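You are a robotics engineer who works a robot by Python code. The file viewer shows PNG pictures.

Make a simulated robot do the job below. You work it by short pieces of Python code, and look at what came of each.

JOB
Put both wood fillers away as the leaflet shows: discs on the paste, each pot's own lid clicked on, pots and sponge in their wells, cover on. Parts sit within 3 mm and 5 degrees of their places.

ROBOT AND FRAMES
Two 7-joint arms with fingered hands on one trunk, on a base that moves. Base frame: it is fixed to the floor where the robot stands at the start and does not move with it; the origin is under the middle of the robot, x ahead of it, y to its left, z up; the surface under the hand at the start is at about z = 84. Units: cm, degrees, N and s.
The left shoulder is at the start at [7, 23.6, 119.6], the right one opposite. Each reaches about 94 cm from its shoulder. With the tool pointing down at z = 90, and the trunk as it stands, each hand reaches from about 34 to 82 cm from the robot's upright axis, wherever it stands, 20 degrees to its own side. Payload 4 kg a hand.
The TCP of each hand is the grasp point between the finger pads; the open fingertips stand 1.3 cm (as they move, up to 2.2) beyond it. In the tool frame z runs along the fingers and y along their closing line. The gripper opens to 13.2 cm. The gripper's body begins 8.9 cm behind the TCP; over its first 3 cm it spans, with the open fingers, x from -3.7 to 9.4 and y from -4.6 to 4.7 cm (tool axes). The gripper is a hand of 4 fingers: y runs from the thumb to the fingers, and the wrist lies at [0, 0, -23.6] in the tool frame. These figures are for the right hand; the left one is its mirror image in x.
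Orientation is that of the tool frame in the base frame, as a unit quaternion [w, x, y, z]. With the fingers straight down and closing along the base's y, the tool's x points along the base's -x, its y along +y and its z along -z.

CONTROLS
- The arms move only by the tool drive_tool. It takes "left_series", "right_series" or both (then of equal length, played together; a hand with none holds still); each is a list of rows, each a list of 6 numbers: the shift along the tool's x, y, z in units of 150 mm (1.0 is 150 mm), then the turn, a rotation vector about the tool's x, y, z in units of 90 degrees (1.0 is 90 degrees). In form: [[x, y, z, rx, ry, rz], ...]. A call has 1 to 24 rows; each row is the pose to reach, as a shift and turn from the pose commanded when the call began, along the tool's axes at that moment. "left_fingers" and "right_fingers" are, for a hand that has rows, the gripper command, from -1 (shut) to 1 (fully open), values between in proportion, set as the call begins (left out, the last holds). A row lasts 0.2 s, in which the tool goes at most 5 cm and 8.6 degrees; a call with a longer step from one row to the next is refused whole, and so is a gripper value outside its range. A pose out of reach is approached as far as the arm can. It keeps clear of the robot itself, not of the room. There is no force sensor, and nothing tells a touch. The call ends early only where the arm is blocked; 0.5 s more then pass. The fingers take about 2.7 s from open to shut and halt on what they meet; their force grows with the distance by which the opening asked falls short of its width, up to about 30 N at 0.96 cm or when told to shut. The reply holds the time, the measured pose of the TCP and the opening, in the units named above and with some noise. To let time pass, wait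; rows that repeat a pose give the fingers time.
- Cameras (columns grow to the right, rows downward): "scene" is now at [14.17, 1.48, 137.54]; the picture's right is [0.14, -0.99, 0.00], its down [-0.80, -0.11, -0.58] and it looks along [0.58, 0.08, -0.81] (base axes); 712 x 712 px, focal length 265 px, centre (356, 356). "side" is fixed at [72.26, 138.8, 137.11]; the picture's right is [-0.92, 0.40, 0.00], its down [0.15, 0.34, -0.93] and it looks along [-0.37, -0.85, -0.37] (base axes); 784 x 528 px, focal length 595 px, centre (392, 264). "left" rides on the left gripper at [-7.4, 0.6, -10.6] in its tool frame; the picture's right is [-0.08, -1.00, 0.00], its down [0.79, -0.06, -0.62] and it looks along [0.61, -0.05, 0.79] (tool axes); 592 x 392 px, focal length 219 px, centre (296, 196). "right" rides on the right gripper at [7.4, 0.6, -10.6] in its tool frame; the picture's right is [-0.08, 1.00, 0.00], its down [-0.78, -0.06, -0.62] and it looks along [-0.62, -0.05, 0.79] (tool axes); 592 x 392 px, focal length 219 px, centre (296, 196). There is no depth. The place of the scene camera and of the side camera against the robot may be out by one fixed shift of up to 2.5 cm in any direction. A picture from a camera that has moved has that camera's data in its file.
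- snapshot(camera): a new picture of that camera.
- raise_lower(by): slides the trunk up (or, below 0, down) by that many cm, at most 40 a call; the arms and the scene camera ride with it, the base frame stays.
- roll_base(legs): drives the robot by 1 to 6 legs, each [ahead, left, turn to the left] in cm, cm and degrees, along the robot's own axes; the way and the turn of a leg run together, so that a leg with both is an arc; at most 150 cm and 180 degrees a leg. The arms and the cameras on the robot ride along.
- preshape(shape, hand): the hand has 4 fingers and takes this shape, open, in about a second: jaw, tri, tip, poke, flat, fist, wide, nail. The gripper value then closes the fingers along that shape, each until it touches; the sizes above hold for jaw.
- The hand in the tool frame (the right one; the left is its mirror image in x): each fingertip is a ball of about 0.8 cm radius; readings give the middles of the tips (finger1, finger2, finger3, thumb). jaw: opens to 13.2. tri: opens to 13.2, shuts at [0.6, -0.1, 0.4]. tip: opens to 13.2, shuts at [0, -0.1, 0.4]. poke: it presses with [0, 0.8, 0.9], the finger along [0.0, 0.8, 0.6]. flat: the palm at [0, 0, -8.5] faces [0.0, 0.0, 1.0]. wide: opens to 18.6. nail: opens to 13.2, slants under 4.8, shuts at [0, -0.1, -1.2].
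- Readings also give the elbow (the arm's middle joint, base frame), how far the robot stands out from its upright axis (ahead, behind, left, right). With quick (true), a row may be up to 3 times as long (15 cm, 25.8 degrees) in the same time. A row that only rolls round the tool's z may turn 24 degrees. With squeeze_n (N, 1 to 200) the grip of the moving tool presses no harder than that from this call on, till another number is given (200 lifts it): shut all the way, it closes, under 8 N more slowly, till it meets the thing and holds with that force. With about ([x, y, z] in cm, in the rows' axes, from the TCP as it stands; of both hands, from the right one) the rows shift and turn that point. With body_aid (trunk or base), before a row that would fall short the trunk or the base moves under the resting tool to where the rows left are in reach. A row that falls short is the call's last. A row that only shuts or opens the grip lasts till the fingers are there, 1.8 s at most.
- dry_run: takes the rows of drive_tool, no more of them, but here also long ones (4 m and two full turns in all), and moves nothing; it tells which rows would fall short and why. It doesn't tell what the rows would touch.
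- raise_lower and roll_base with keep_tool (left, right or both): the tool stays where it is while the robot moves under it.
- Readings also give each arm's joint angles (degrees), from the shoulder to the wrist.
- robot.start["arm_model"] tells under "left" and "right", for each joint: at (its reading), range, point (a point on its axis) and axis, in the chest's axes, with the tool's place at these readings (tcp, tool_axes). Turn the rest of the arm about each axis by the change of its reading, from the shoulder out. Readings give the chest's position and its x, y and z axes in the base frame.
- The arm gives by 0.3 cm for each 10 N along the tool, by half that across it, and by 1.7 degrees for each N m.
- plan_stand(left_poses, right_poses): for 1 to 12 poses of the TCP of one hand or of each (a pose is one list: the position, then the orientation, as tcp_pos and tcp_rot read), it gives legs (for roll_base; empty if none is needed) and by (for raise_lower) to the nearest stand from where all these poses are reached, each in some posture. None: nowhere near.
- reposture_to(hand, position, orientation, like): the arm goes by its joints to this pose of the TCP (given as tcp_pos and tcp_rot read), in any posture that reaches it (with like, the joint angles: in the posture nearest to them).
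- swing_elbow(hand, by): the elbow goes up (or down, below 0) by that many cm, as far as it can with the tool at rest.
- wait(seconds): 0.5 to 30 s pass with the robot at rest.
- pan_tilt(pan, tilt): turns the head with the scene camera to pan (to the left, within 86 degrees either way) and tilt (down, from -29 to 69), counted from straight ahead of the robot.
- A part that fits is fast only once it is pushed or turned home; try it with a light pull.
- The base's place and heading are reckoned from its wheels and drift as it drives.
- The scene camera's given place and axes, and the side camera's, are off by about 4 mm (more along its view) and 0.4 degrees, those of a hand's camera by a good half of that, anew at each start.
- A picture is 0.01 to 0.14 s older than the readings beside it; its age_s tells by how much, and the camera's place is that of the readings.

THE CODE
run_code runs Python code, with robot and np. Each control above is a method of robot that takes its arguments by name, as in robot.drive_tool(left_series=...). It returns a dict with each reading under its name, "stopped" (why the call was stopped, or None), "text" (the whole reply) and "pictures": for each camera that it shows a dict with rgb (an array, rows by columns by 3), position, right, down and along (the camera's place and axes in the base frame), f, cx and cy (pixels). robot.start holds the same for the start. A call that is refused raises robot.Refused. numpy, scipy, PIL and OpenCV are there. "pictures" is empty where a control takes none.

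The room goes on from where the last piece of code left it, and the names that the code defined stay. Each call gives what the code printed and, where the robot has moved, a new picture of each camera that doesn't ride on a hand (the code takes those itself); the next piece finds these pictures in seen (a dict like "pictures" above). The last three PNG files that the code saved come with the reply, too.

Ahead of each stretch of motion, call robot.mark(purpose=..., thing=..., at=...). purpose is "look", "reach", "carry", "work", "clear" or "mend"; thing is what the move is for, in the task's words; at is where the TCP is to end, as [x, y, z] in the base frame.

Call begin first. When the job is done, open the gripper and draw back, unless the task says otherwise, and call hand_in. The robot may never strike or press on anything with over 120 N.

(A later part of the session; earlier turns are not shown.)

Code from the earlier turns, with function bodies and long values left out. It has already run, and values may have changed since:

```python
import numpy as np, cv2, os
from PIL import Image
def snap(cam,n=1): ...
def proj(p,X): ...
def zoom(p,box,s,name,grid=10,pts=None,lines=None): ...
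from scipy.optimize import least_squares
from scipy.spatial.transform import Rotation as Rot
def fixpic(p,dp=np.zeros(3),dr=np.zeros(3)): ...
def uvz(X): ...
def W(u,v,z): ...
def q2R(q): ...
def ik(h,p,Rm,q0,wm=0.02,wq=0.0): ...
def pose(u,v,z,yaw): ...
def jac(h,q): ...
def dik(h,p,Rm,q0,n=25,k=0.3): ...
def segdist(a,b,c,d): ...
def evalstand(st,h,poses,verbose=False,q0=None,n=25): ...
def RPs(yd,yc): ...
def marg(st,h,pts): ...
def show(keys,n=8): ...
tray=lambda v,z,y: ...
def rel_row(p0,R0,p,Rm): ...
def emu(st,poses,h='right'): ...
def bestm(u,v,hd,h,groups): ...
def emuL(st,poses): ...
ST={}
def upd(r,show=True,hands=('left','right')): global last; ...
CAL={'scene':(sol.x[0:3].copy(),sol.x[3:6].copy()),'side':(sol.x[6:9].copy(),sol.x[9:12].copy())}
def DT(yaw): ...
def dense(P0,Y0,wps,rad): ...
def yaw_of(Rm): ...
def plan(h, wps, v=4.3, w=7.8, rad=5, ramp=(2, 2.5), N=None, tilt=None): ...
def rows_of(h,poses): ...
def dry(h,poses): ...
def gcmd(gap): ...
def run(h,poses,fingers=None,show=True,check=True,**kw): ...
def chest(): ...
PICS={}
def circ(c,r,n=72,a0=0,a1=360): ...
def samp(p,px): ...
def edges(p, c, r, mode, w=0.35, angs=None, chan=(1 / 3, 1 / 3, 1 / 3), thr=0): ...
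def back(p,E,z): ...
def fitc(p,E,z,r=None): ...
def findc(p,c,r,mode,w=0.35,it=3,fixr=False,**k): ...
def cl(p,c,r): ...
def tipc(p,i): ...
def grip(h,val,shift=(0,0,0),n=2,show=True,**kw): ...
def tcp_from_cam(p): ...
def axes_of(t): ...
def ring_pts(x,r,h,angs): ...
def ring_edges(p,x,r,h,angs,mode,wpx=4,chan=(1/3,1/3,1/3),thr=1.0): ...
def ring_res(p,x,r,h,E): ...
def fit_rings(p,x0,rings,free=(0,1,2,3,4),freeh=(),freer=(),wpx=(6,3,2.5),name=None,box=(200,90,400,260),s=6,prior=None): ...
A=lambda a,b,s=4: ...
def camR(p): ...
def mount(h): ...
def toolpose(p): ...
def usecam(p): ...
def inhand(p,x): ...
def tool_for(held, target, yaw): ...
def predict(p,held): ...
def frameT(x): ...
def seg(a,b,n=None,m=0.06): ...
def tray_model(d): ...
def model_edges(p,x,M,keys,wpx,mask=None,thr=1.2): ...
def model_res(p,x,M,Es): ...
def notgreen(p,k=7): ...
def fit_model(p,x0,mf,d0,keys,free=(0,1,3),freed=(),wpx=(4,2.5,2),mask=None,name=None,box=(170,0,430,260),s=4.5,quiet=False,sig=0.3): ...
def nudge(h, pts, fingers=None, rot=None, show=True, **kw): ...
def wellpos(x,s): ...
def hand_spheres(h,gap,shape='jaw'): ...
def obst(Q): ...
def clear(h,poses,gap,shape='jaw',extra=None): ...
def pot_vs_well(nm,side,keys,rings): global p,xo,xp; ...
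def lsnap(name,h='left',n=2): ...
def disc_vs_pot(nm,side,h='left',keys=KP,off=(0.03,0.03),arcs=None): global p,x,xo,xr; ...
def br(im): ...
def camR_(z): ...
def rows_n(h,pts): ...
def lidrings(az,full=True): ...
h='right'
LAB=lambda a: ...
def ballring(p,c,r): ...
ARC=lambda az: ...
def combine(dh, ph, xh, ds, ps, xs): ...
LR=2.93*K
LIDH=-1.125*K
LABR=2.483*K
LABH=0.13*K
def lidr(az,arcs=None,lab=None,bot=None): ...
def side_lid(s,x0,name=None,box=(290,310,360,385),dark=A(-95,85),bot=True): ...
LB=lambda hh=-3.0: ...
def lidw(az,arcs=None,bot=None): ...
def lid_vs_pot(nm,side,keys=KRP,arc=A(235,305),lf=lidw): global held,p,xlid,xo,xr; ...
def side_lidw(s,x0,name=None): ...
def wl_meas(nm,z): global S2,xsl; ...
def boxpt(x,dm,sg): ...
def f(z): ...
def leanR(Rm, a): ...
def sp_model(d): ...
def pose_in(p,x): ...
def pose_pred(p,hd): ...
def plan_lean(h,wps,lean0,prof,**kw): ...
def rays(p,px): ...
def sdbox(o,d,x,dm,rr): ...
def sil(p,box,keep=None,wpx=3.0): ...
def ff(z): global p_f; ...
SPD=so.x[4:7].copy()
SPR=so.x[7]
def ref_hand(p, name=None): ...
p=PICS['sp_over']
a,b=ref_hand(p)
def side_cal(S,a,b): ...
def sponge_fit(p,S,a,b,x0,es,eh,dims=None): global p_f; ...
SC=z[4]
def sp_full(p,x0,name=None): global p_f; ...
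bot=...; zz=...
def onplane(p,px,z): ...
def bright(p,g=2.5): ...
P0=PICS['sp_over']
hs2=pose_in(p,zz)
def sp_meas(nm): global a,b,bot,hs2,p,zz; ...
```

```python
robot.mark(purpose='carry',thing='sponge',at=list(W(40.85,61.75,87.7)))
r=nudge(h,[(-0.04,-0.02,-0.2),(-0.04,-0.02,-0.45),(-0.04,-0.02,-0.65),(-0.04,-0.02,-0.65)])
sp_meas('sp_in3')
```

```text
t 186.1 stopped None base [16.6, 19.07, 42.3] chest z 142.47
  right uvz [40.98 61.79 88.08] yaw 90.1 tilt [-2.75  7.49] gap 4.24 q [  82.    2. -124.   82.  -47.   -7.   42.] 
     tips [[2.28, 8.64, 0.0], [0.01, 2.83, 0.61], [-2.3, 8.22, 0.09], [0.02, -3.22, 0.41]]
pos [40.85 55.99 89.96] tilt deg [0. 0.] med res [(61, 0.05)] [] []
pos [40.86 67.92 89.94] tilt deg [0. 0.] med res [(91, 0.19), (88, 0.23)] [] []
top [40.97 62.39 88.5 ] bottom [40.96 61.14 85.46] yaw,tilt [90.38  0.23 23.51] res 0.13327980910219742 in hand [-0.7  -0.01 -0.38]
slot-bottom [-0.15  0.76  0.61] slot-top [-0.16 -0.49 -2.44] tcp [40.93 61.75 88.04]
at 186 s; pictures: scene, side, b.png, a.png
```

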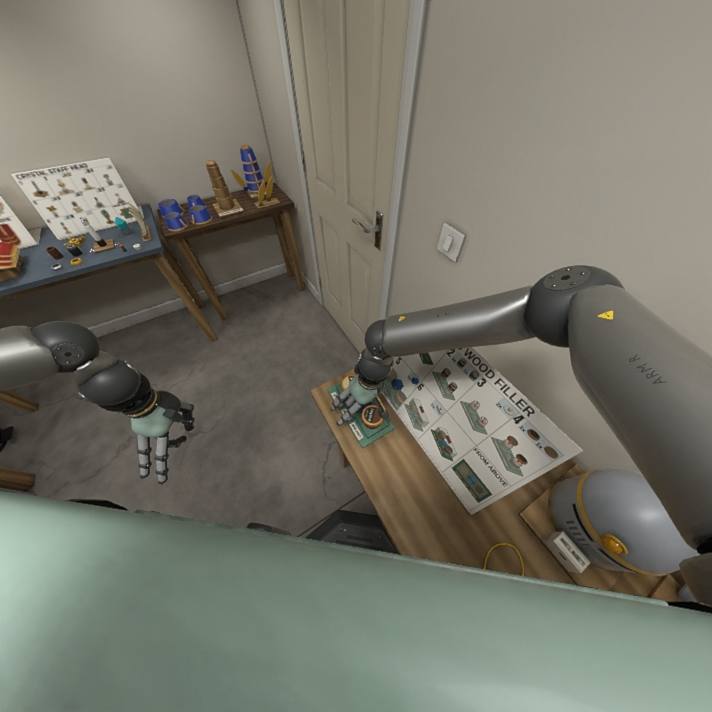

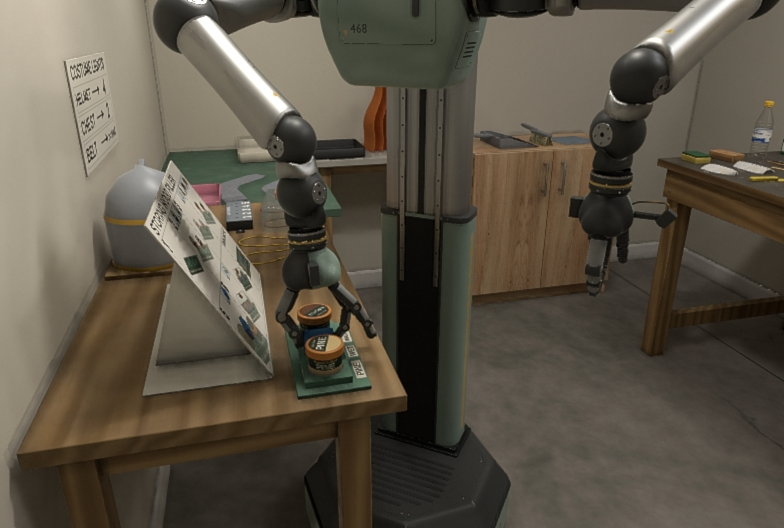

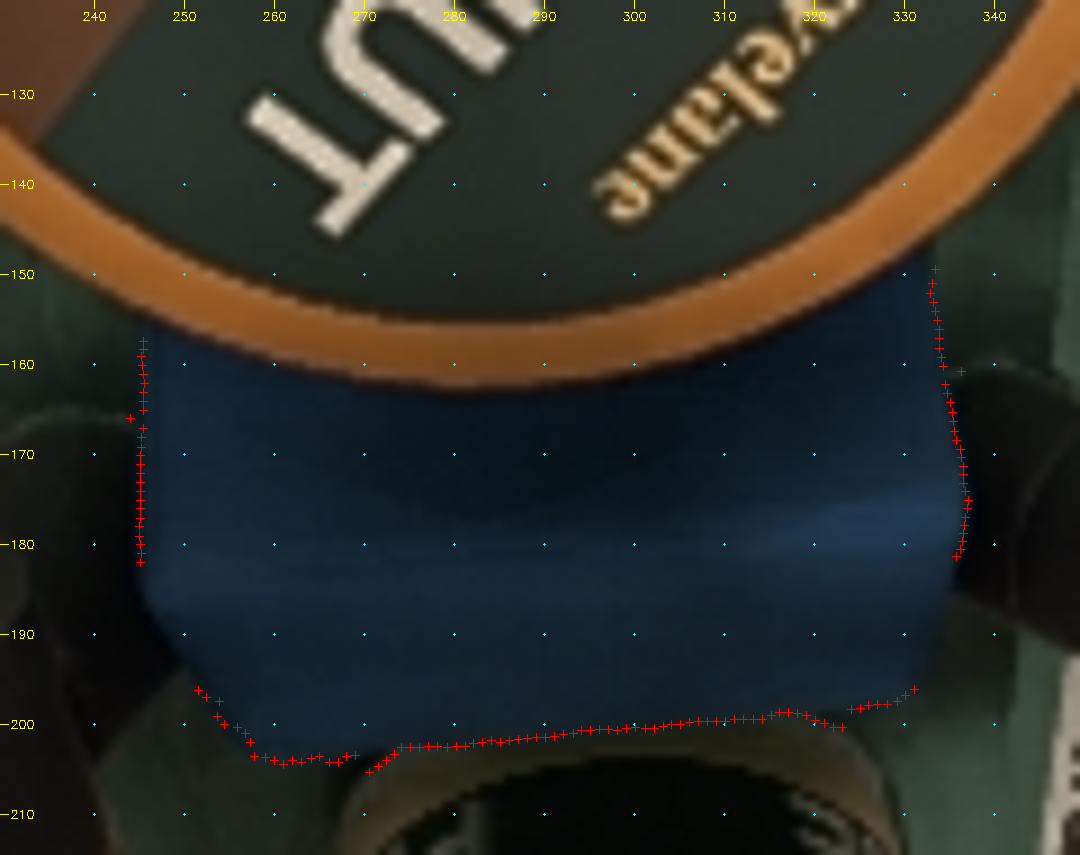

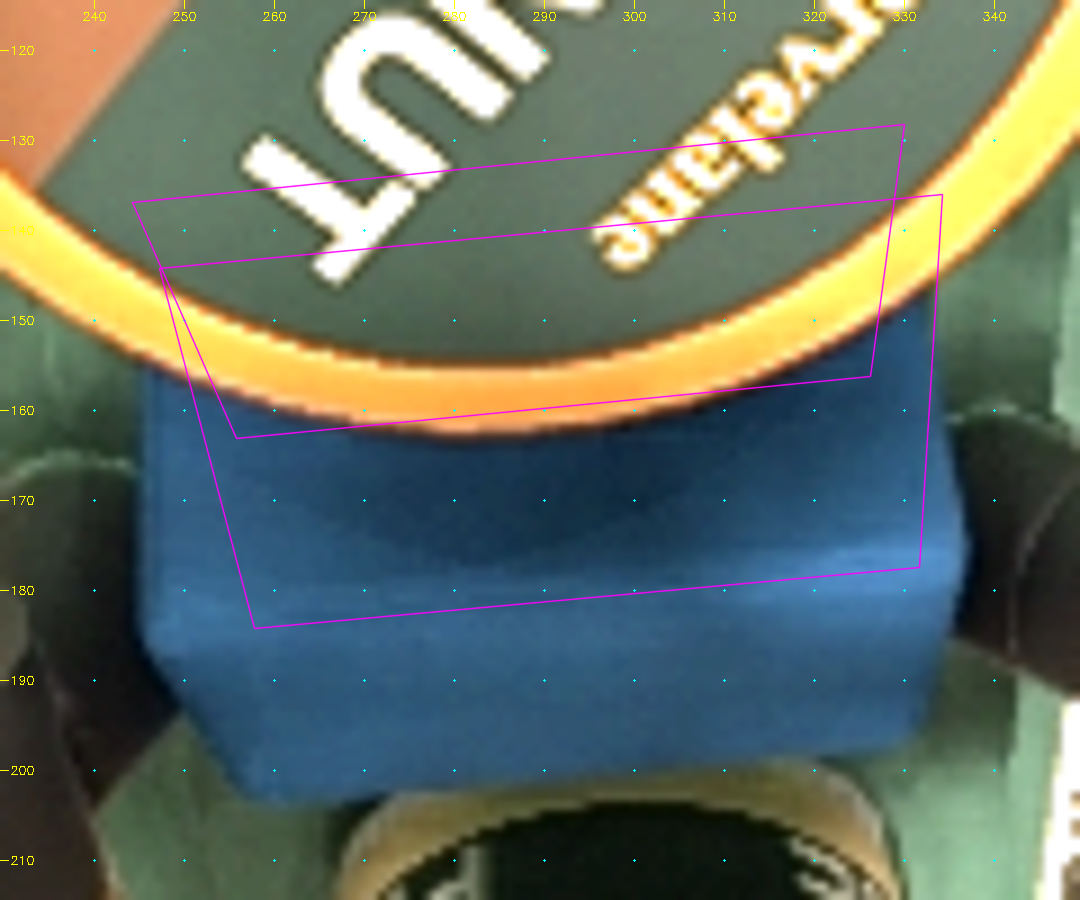

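```python
usecam(p); mid=(a[:3]+b[:3])/2
SLOT=np.array([-0.025,0.18,-4.19]); HS=SPD[2]*SC
def tool_from(x,hd):
    o,Rm=frameT(x); Rt=Rm@hd[1].T; return o-Rt@hd[0],Rt
xt=np.r_[mid+SLOT+[0,0,HS+0.33],np.radians(89.7),0,0]
pe,Re=tool_from(xt,hs2); p0,R0=ST[h]['p'],ST[h]['R']
print(uvz(p0),uvz(pe),np.degrees(uvz(Rot.from_matrix(Re@R0.T).as_rotvec())),np.degrees(uvz(Re[:,2])))
rv=Rot.from_matrix(Re@R0.T).as_rotvec()
pl=[(p0+(pe-p0)*fp+np.array([0,0,dz]),Rot.from_rotvec(rv*fr).as_matrix()@R0) for fp,fr,dz in ((0.1,0.03,0.15),(0.27,0.17,0.2),(0.48,0.4,0.2),(0.7,0.65,0.15),(0.88,0.86,0.1),(1,1,0),(1,1,0))]
for p_,R_ in [(p0,R0)]+pl:
    o=p_+R_@hs2[0]; Rm=R_@hs2[1]; dm=SPD*SC
    print([ (uvz(o+Rm@np.array([s_*dm[0]/2,0,-dm[2]]))-mid-SLOT)[1:].round(2) for s_ in (-1,1)])
print(dry(h,pl)); clear(h,pl,4.6,'tip')
```

```text
[40.93 61.75 88.04] [40.79 61.71 88.7 ] [22.31 -0.34 -0.63] [ -2.1   28.39 -49.73]
[array([-2.4 ,  0.28]), array([ 0.42, -0.88])]
[array([-2.38,  0.47]), array([ 0.46, -0.65])]
[array([-2.28,  0.53]), array([ 0.62, -0.44])]
[array([-2.08,  0.51]), array([ 0.89, -0.2 ])]
[array([-1.86,  0.45]), array([1.16, 0.04])]
[array([-1.66,  0.41]), array([1.39, 0.25])]
[array([-1.53,  0.33]), array([1.53, 0.33])]
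[array([-1.53,  0.33]), array([1.53, 0.33])]
every row is in reach
{'leaflet': (4.1, 0, 4), 'prop': (13.0, 6, 24), 'wall': (15.1, 5, 21), 'helmet': (23.2, 6, 21), 'plate': (33.5, 6, 21)} min joint margin 26
at 186 s; pictures: scene, side
```

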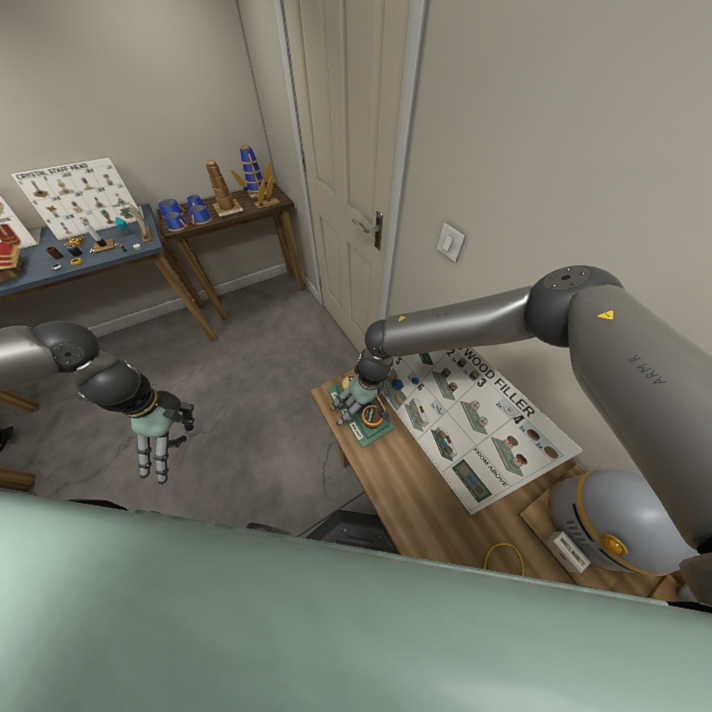

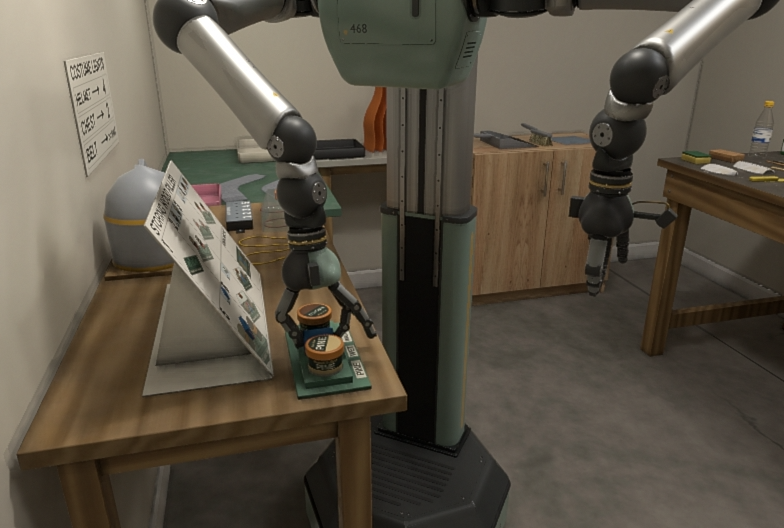

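```python
robot.mark(purpose='mend',thing='sponge',at=list(pe))
pl=[(p0+(pe-p0)*fp+np.array([0,0,dz]),Rot.from_rotvec(rv*fr).as_matrix()@R0) for fp,fr,dz in ((0.08,0.01,0.2),(0.18,0.08,0.3),(0.3,0.2,0.35),(0.44,0.36,0.35),(0.58,0.53,0.35),(0.72,0.7,0.3),(0.85,0.85,0.2),(0.95,0.96,0.1),(1,1,0.05),(1,1,0.05))]
r=run(h,pl)
p=lsnap('sp_up',h)
Image.fromarray(p['rgb']).resize((1184,784),Image.BICUBIC).save('c.png')
x_=pose_pred(p,hs2); print(x_[:3],np.degrees(x_[3:]))
o2,R2=frameT(x_); dm=SPD*SC; sq=np.array([(-1,-1,0),(1,-1,0),(1,1,0),(-1,1,0),(-1,-1,0)])
zoom(bright(p,1.8),(220,140,370,260),8,'a.png',lines=[proj(p,o2+(sq*dm/2)@R2.T)])
S2=fixpic(snap('side',8),*CAL['side']); zoom(bright(S2,1.5),(285,300,365,380),12,'b.png')
```

```text
t 188.2 stopped None base [16.6, 19.07, 42.3] chest z 142.75
  right uvz [40.89 61.72 88.76] yaw 90.2 tilt [-1.82 28.67] gap 4.24 q [  77.   15. -126.   99.  -24.  -35.   30.] 
     tips [[2.28, 8.64, 0.0], [0.01, 2.83, 0.61], [-2.3, 8.22, 0.09], [0.02, -3.22, 0.41]]
[40.84 61.98 89.33] [89.38 -0.44 -0.17]
at 188 s; pictures: scene, side, c.png, a.png, b.png
```

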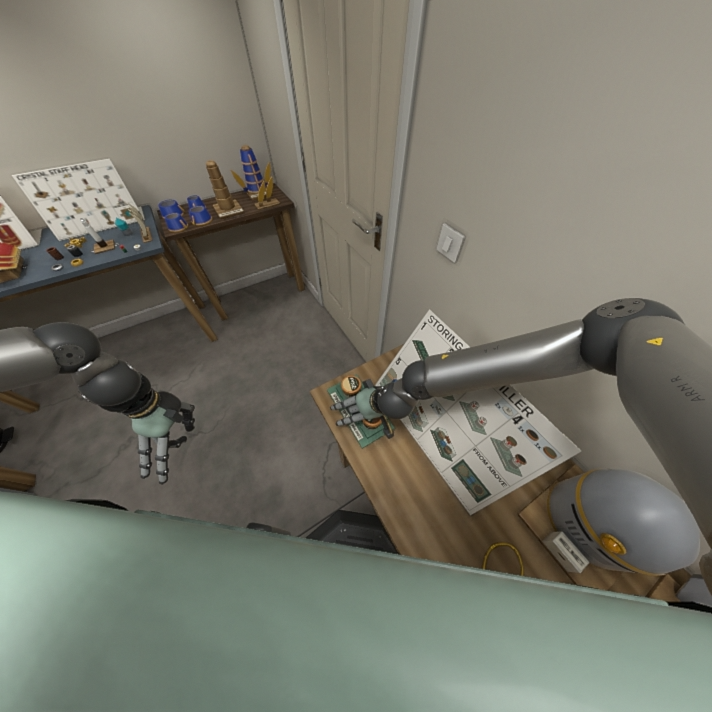

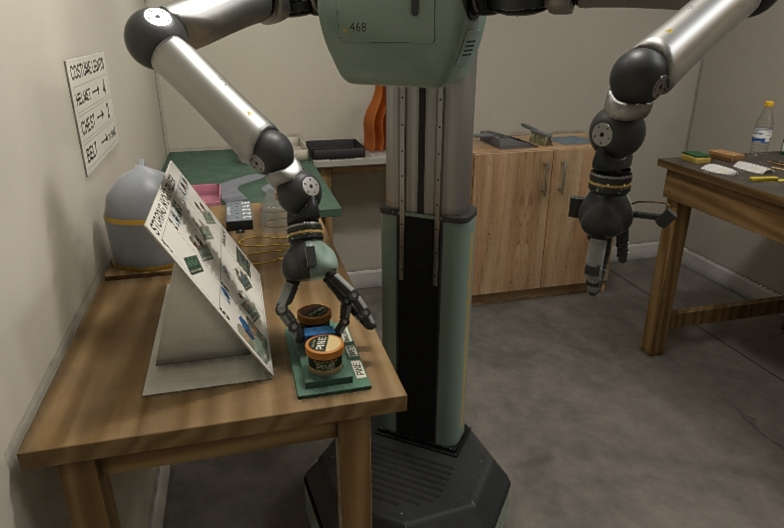

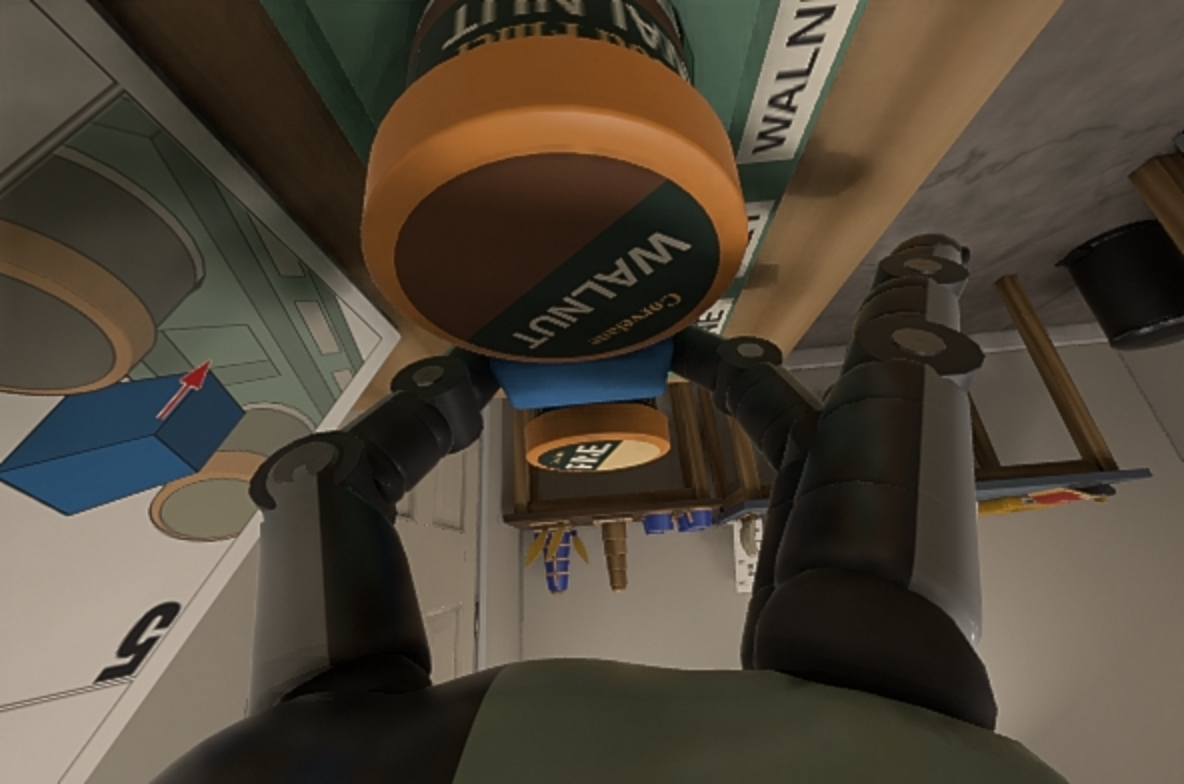

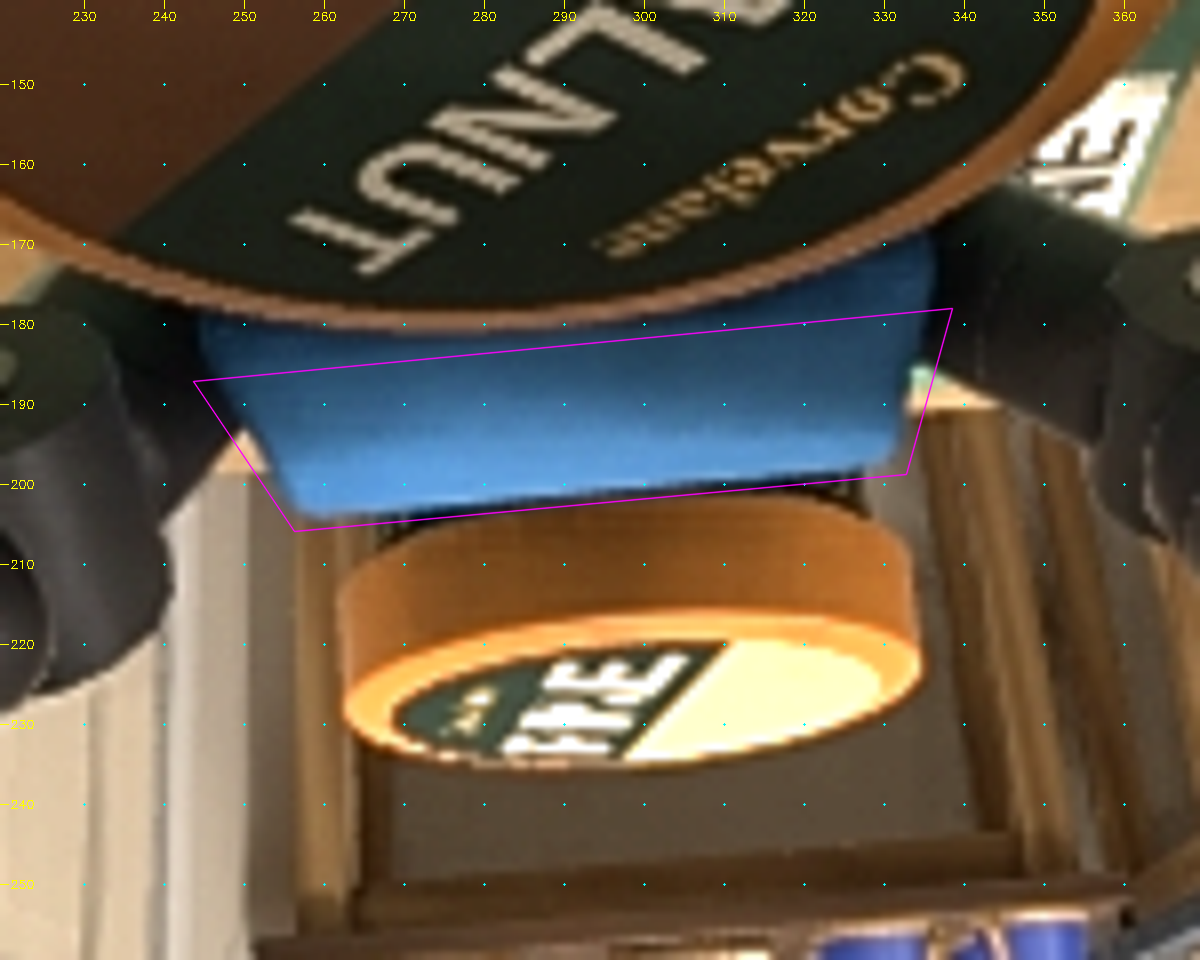

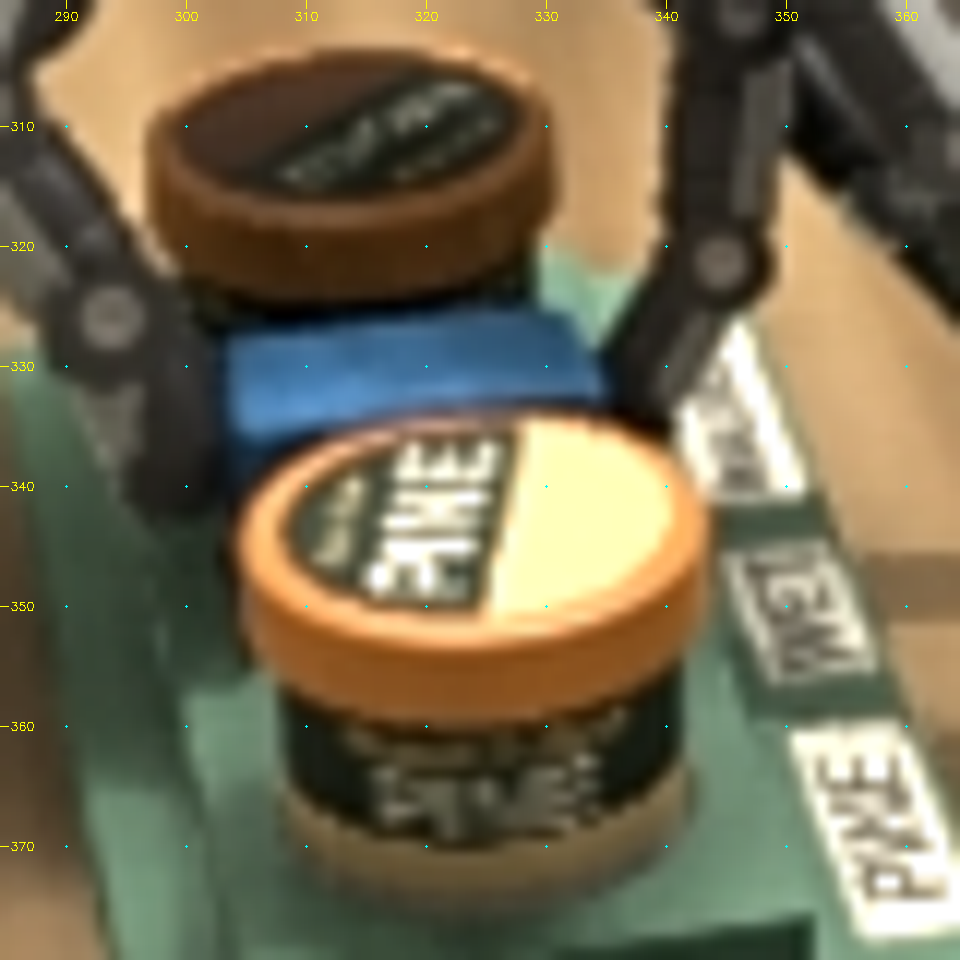

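```python
def ref_hand2(p,name=None):
    a,_=fit_rings(p,np.r_[40.85,55.99,89.96,0,0],[dict(r=LABR,h=LABH,a=A(0,360),m='rise',chan=(1,0,-0.3)),dict(r=LR,h=LIDH,a=A(235,305),m='fall',chan=(1,-0.3,-0.5))],free=(0,1,2),wpx=(10,6,3,2),name=name,box=(170,0,400,250),s=4.5)
    b,_=fit_rings(p,np.r_[a[0],a[1]+11.93,a[2]-0.02,0,0],[dict(r=LR,h=LIDH,a=A(200,340),m='fall',chan=(1,-0.3,-0.5)),dict(r=LR,h=-0.1,a=np.r_[A(-15,15),A(165,195)],m='fall',chan=(1,-0.3,-0.5)),dict(r=LABR,h=LABH,a=A(200,360),m='rise',chan=(1,-0.6,-0.3))],free=(0,1,2),wpx=(4,3,2))
    return a,b
a,b=ref_hand2(p,'a.png')
def sp_top(p,x0,name=None):
    eh=sil(p,(230,165,345,210)); o=samp(p,eh+[0,-3]); eh=eh[(eh[:,1]>185-(eh[:,0]-245)*0.12)]
    def ff(z):
        global p_f; p_f=p['f']
        return np.r_[sdbox(p['position'],rays(p,eh),z,SPD*SC,SPR*SC),(z[:3]-x0[:3])/0.1,(z[3:]-x0[3:])/np.radians(2)]
    so=least_squares(ff,x0,loss='cauchy',f_scale=0.3); z=so.x
    o,Rm=frameT(z); bot=uvz(o-Rm[:,2]*HS)
    print('top',z[:3],'bottom',bot,'yaw,tilt',np.degrees(z[3:]),'res',np.median(abs(so.fun)),'in hand',pose_in(p,z)[0])
    if name: zoom(bright(p,1.6),(230,150,350,215),9,name,pts=eh)
    return z,bot
zz,bot=sp_top(p,pose_pred(p,hs2),'b.png')
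mid=a[:3]+[0.005,5.965,-0.01]; print('mid',mid,(a[:3]+b[:3])/2,'slot-bottom',mid+SLOT-bot)
# side view check of the top's far edge
es=sil(S2,(300,320,338,338),keep=lambda e:(e[:,1]<331)&(e[:,0]>306),wpx=2); Sc=side_cal(S2,a,np.r_[a[:3]+[0.01,11.93,-0.02]])
p_f=S2['f']; print(np.round(sdbox(Sc['position'],rays(Sc,es),zz,SPD*SC,SPR*SC),1))
```

```text
pos [40.81 55.89 89.93] tilt deg [0. 0.] med res [(91, 0.07), (18, 0.17)] [] []
pos [40.82 67.74 89.96] tilt deg [0. 0.] med res [(36, 0.19), (16, 0.4), (41, 0.11)] [] []
top [40.87 61.99 89.26] bottom [40.88 62.17 85.98] yaw,tilt [89.53 -0.21 -3.1 ] res 0.144922700658903 in hand [-0.68 -0.05 -0.32]
mid [40.82 61.85 89.92] [40.82 61.81 89.94] slot-bottom [-0.09 -0.14 -0.24]
pos [40.48 56.09 89.87] tilt deg [0. 0.] med res [(91, 0.07)] [] []
pos [40.43 67.71 89.87] tilt deg [0. 0.] med res [(44, 0.09)] [] []
side shift [0.64 2.31 1.31] [ 0.19 -0.06 -0.17  0.05]
[ 0.7  0.7  0.8  0.9  0.9  0.9  0.9  0.8  0.8  0.9  0.8  0.8  0.9  0.9  0.3  0.3  0.5  0.1 -0.1 -0.3 -0.2 -0.1  0.3  1.2  0.5  0.4  0.7  0.9  1.   1.   0.9
  0.8  0.7]
at 188 s; pictures: a.png, b.png
```

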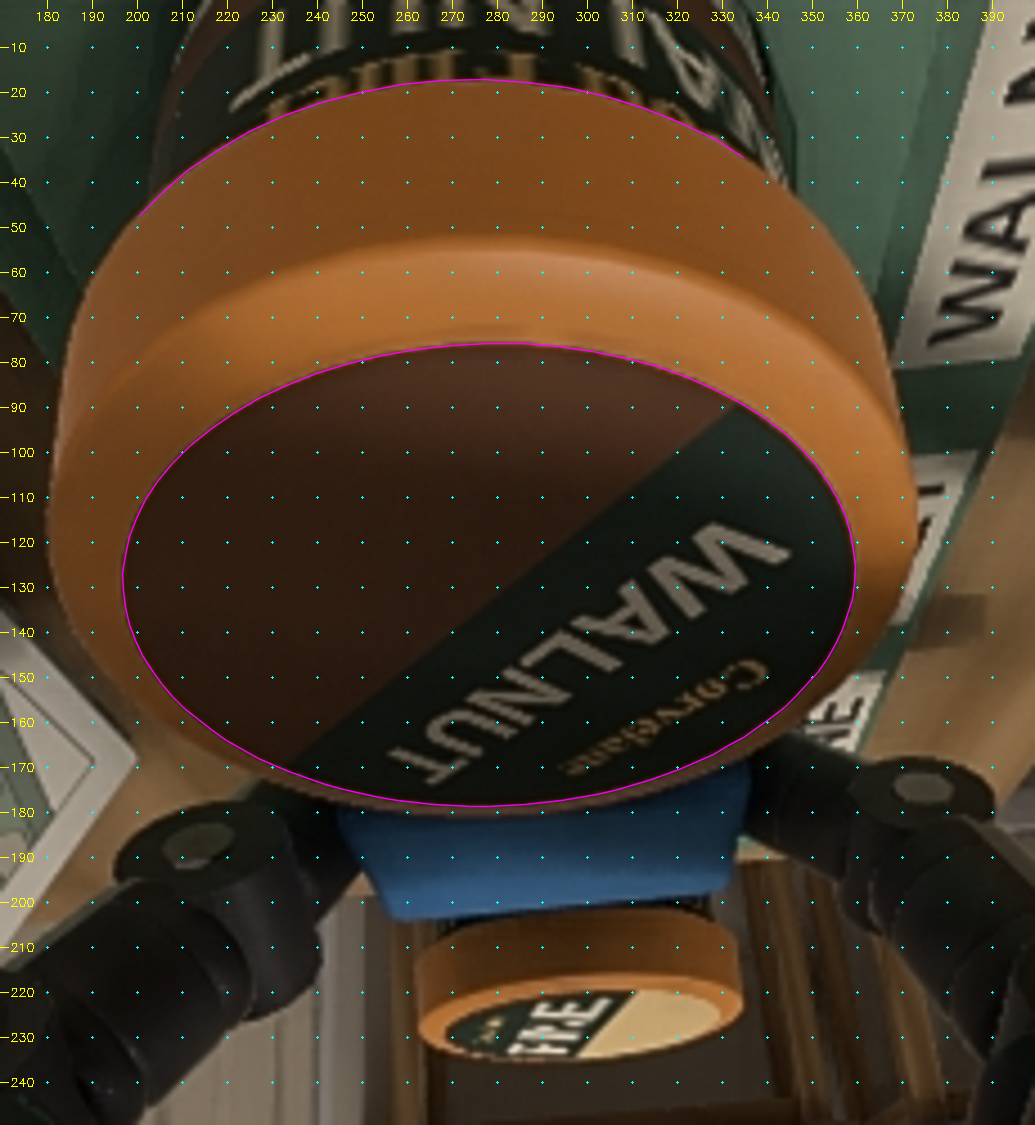

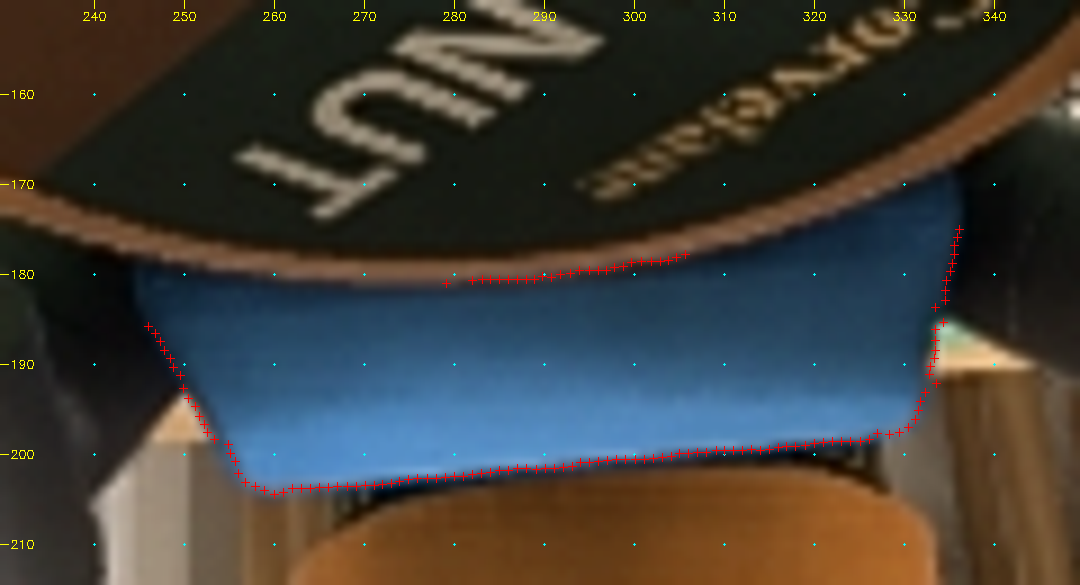

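```python
def crop(p,g): return np.array(Image.fromarray(bright(p,g)['rgb']).crop((232,160,348,210)).resize((1160,500),Image.BICUBIC))
im=np.concatenate([crop(PICS['sp_in3'],3.0),crop(p,2.2)],0); im[::50,::6]=(255,255,0); Image.fromarray(im).save('a.png')
PIN=np.array([0.015,-0.2,0.51])
def pitched(hd,ang):
    Rr=Rot.from_rotvec(np.radians(ang)*hd[1][:,1]).as_matrix(); return PIN+Rr@(hd[0]-PIN),Rr@hd[1]
eh=sil(p,(230,165,345,210)); o=samp(p,eh+[0,-2.5]); eh=eh[(o[:,0]<o[:,2]+8)&((eh[:,0]<250)|(eh[:,0]>332)|(eh[:,1]>190))]
zoom(bright(p,1.6),(230,150,350,215),9,'b.png',pts=eh)
es2=es[(es[:,0]<319)&(es[:,1]<329)]
for ang in (-12,-9,-6,-3,0,3,6,9,12):
    hd=pitched(hs2,ang); x0=pose_pred(p,hd)
    def ff(z):
        global p_f; p_f=p['f']
        return np.r_[sdbox(p['position'],rays(p,eh),np.r_[z,x0[5]],SPD*SC,SPR*SC),(z[:3]-x0[:3])/0.1,(z[3:]-x0[3:5])/np.radians(2)]
    so=least_squares(ff,x0[:5],loss='cauchy',f_scale=0.3); z=np.r_[so.x,x0[5]]; p_f=S2['f']
    o,Rm=frameT(z); bot=uvz(o-Rm[:,2]*HS)
    print('pitch %.1f'%np.degrees(x0[5]),'cost %.2f'%so.cost,'shift',z[:3]-x0[:3],'side res %.2f'%np.median(sdbox(Sc['position'],rays(Sc,es2),z,SPD*SC,SPR*SC)),'slot-bot',mid+SLOT-bot)
```

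```text
pitch -12.4 cost 4.14 shift [ 0.01 -0.18 -0.12] side res 0.87 slot-bot [-0.14 -0.23 -0.27]
pitch -9.2 cost 3.33 shift [ 0.02 -0.13 -0.09] side res 0.77 slot-bot [-0.1  -0.17 -0.26]
pitch -6.2 cost 2.28 shift [ 0.03 -0.03 -0.08] side res 0.79 slot-bot [-0.1  -0.15 -0.25]
pitch -3.2 cost 1.82 shift [ 0.03  0.04 -0.06] side res 0.73 slot-bot [-0.09 -0.12 -0.25]
pitch -0.2 cost 2.74 shift [ 0.02  0.13 -0.04] side res 0.70 slot-bot [-0.08 -0.09 -0.26]
pitch 2.8 cost 3.76 shift [ 0.02  0.19 -0.01] side res 0.54 slot-bot [-0.08 -0.04 -0.29]
pitch 5.9 cost 4.86 shift [0.02 0.31 0.01] side res 0.65 slot-bot [-0.07 -0.05 -0.3 ]
pitch 8.9 cost 5.90 shift [0.01 0.41 0.04] side res 0.65 slot-bot [-0.06 -0.03 -0.34]
pitch 12.0 cost 7.02 shift [0.02 0.14 0.21] side res -1.05 slot-bot [-0.08  0.35 -0.52]
at 188 s; pictures: a.png, b.png
```

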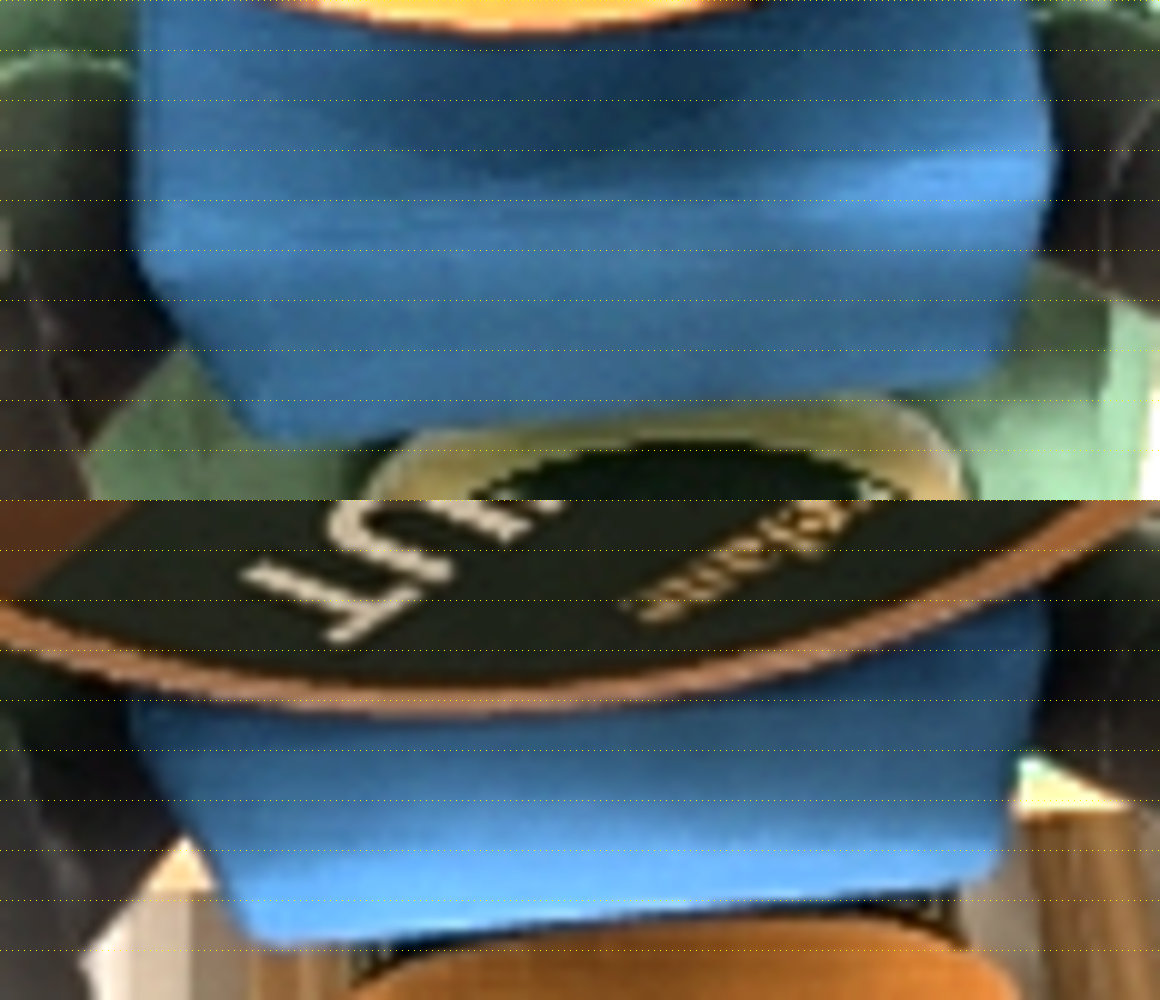

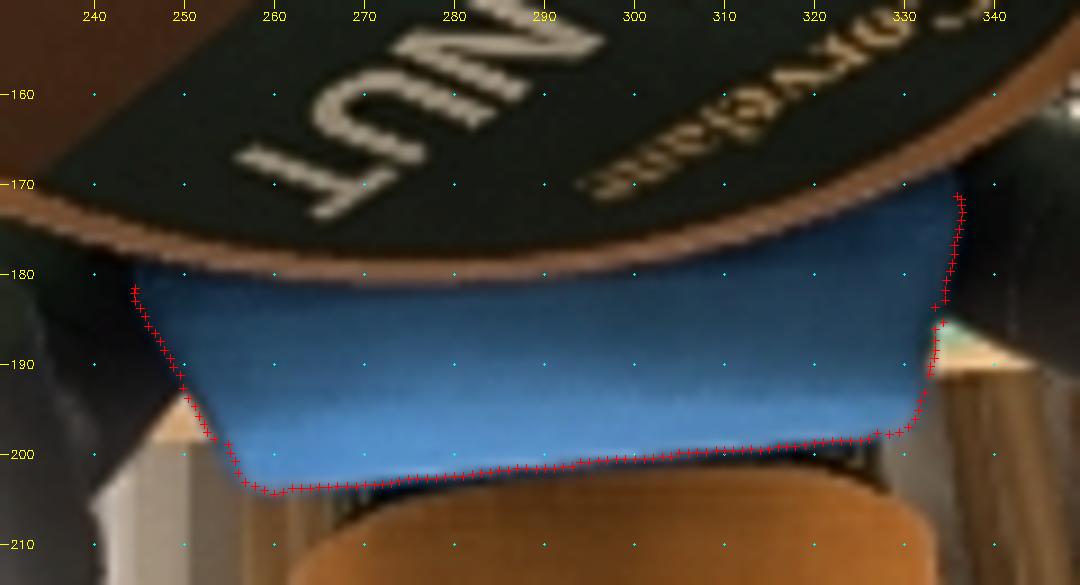

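```python
hs2=pose_in(p,zz)
robot.mark(purpose='carry',thing='sponge',at=list(W(40.75,61.75,87.3)))
r=nudge(h,[(-0.06,0.04,0),(-0.07,0.07,-0.1),(-0.07,0.07,-0.3),(-0.07,0.07,-0.5),(-0.07,0.07,-0.65),(-0.07,0.07,-0.65)],rot=W(np.radians(-2.5),0,0))
def sp_meas2(nm):
    global p,a,b,zz,bot,hs2,mid,S2
    p=lsnap(nm,h); a,b=ref_hand2(p); mid=a[:3]+[0.005,5.965,-0.01]
    eh=sil(p,(230,160,345,212)); o=samp(p,eh+[0,-2.5]); eh=eh[(o[:,0]<o[:,2]+8)&((eh[:,0]<250)|(eh[:,0]>332)|(eh[:,1]>192))]
    x0=pose_pred(p,hs2)
    def ff(z):
        global p_f; p_f=p['f']
        return np.r_[sdbox(p['position'],rays(p,eh),z,SPD*SC,SPR*SC),(z[:3]-x0[:3])/0.15,(z[3:]-x0[3:])/np.radians(4)]
    so=least_squares(ff,x0,loss='cauchy',f_scale=0.3); zz=so.x; o,Rm=frameT(zz); bot=uvz(o-Rm[:,2]*HS)
    print('moved in hand',zz[:3]-x0[:3],np.degrees(zz[3:]-x0[3:]),'res',np.median(abs(so.fun)))
    print('yaw,tilt',np.degrees(zz[3:]),'slot-bottom',mid+SLOT-bot,'slot-top',mid+SLOT-zz[:3],'tcp',uvz(toolpose(p)[0])); hs2=pose_in(p,zz)
    zoom(bright(p,1.6),(230,150,350,215),9,'a.png',pts=eh)
    S2=fixpic(snap('side',6),*CAL['side']); zoom(bright(S2,1.5),(285,300,365,380),12,'b.png')
sp_meas2('sp_in4')
```

```text
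t 189.5 stopped None base [16.6, 19.07, 42.3] chest z 142.74
  right uvz [40.85 61.57 87.98] yaw 90.0 tilt [-1.87 26.39] gap 4.24 q [  76.   14. -125.   96.  -27.  -32.   31.] 
     tips [[2.28, 8.64, 0.0], [0.01, 2.83, 0.61], [-2.3, 8.22, 0.09], [0.02, -3.22, 0.41]]
pos [40.85 55.98 90.  ] tilt deg [0. 0.] med res [(91, 0.13), (18, 0.14)] [] []
pos [40.85 67.82 90.02] tilt deg [0. 0.] med res [(36, 0.16), (16, 0.44), (41, 0.11)] [] []
moved in hand [ 0.01 -0.    0.01] [-0.36  0.11  0.02] res 0.15504645429480715
yaw,tilt [89.16  0.29 -0.67] slot-bottom [ 0.03 -0.05  0.59] slot-top [ 0.01 -0.02 -2.71] tcp [40.74 61.69 87.9 ]
at 190 s; pictures: scene, side, a.png, b.png
```

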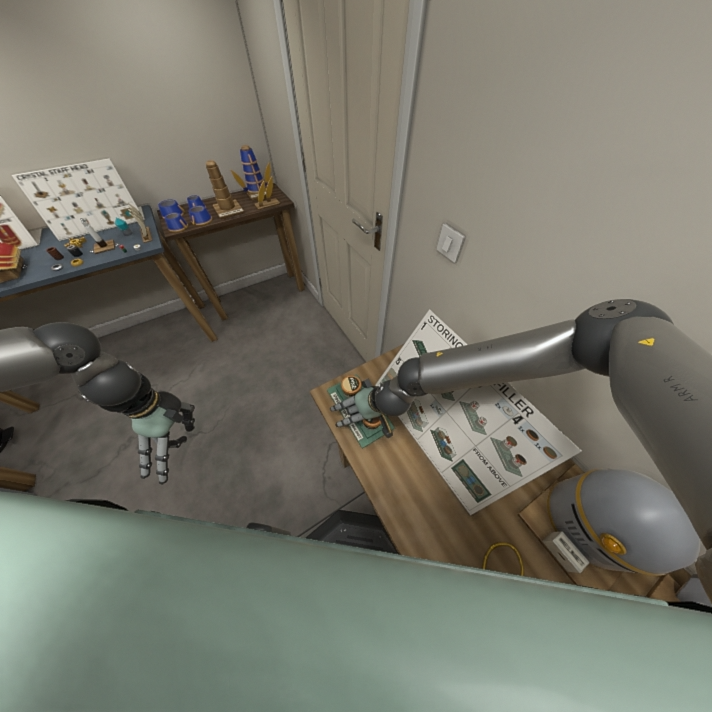

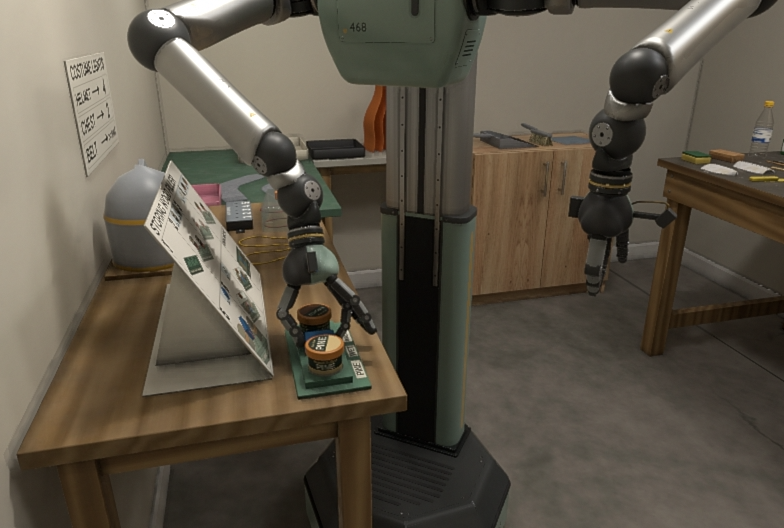

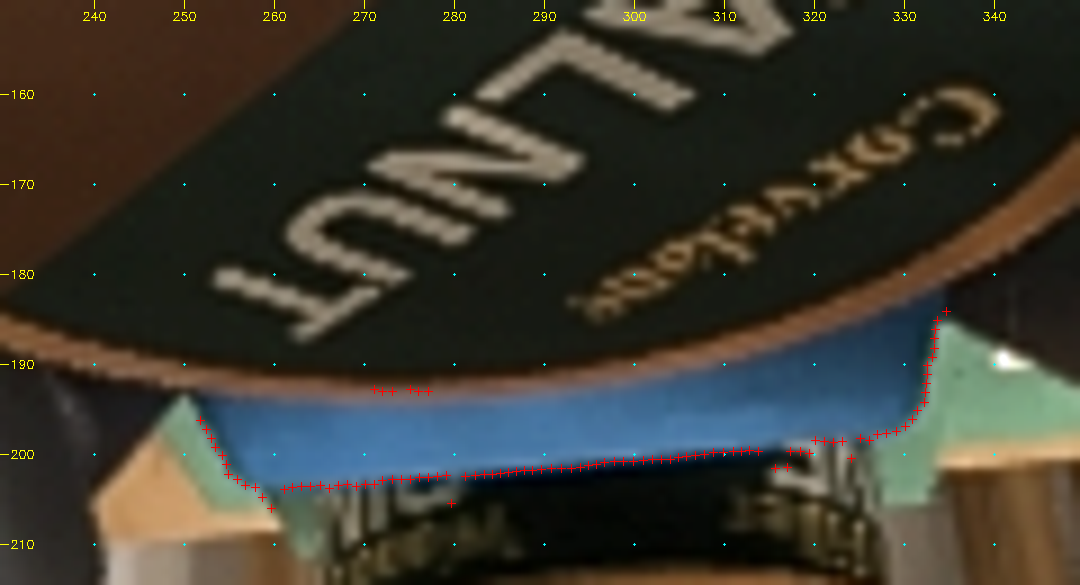

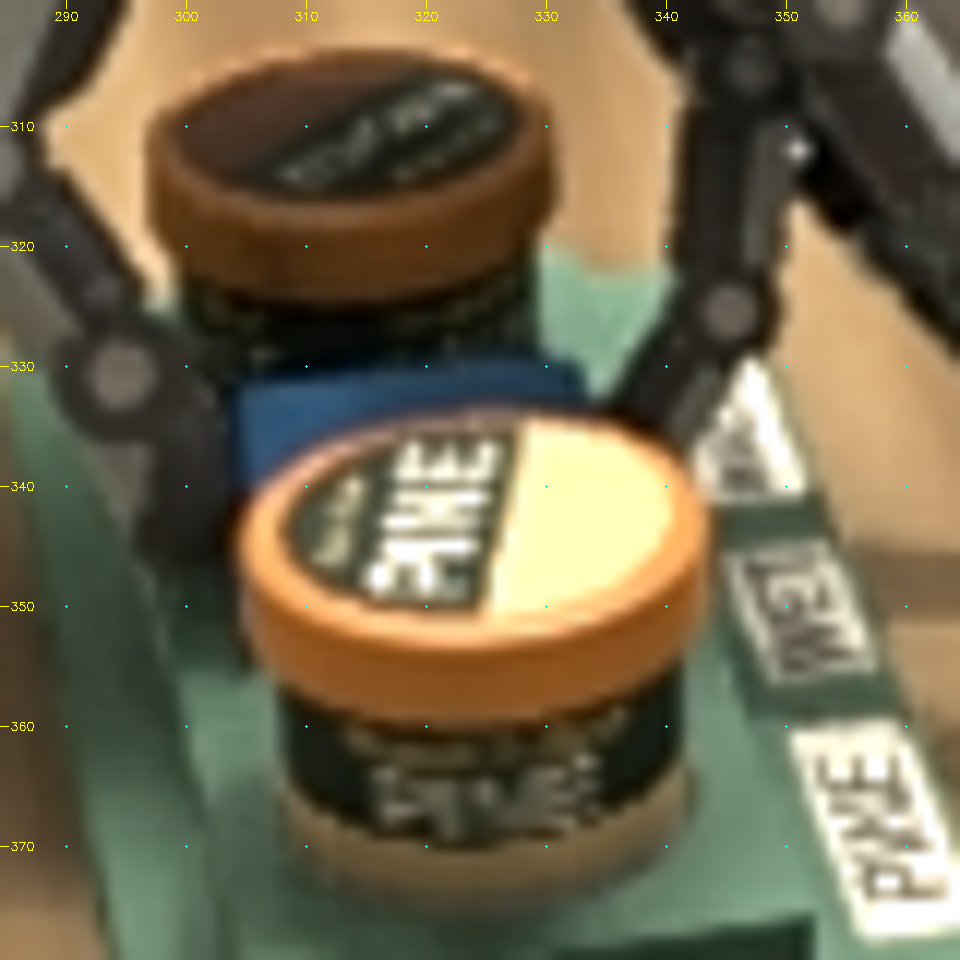

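```python
r=nudge(h,[(0,0,-0.2),(0,0,-0.42),(0,0,-0.6),(0,0,-0.6)])
sp_meas2('sp_in5')
```

```text
t 190.4 stopped None base [16.6, 19.07, 42.3] chest z 142.7
  right uvz [40.85 61.77 87.67] yaw 90.0 tilt [-1.8 26.6] gap 4.24 q [  76.   14. -125.   96.  -27.  -32.   31.] 
     tips [[2.28, 8.64, 0.0], [0.01, 2.83, 0.61], [-2.3, 8.22, 0.09], [0.02, -3.22, 0.41]]
pos [40.89 56.06 90.07] tilt deg [0. 0.] med res [(91, 0.09), (18, 0.19)] [] []
pos [40.89 67.89 90.1 ] tilt deg [0. 0.] med res [(36, 0.22), (16, 0.52), (41, 0.15)] [] []
moved in hand [-0.01  0.    0.01] [ 0.47 -0.81 -0.18] res 0.12041182318623614
yaw,tilt [89.58 -0.75 -1.  ] slot-bottom [-0.07 -0.11  0.93] slot-top [-0.03 -0.06 -2.36] tcp [40.83 61.81 87.62]
at 190 s; pictures: scene, side, a.png, b.png
```

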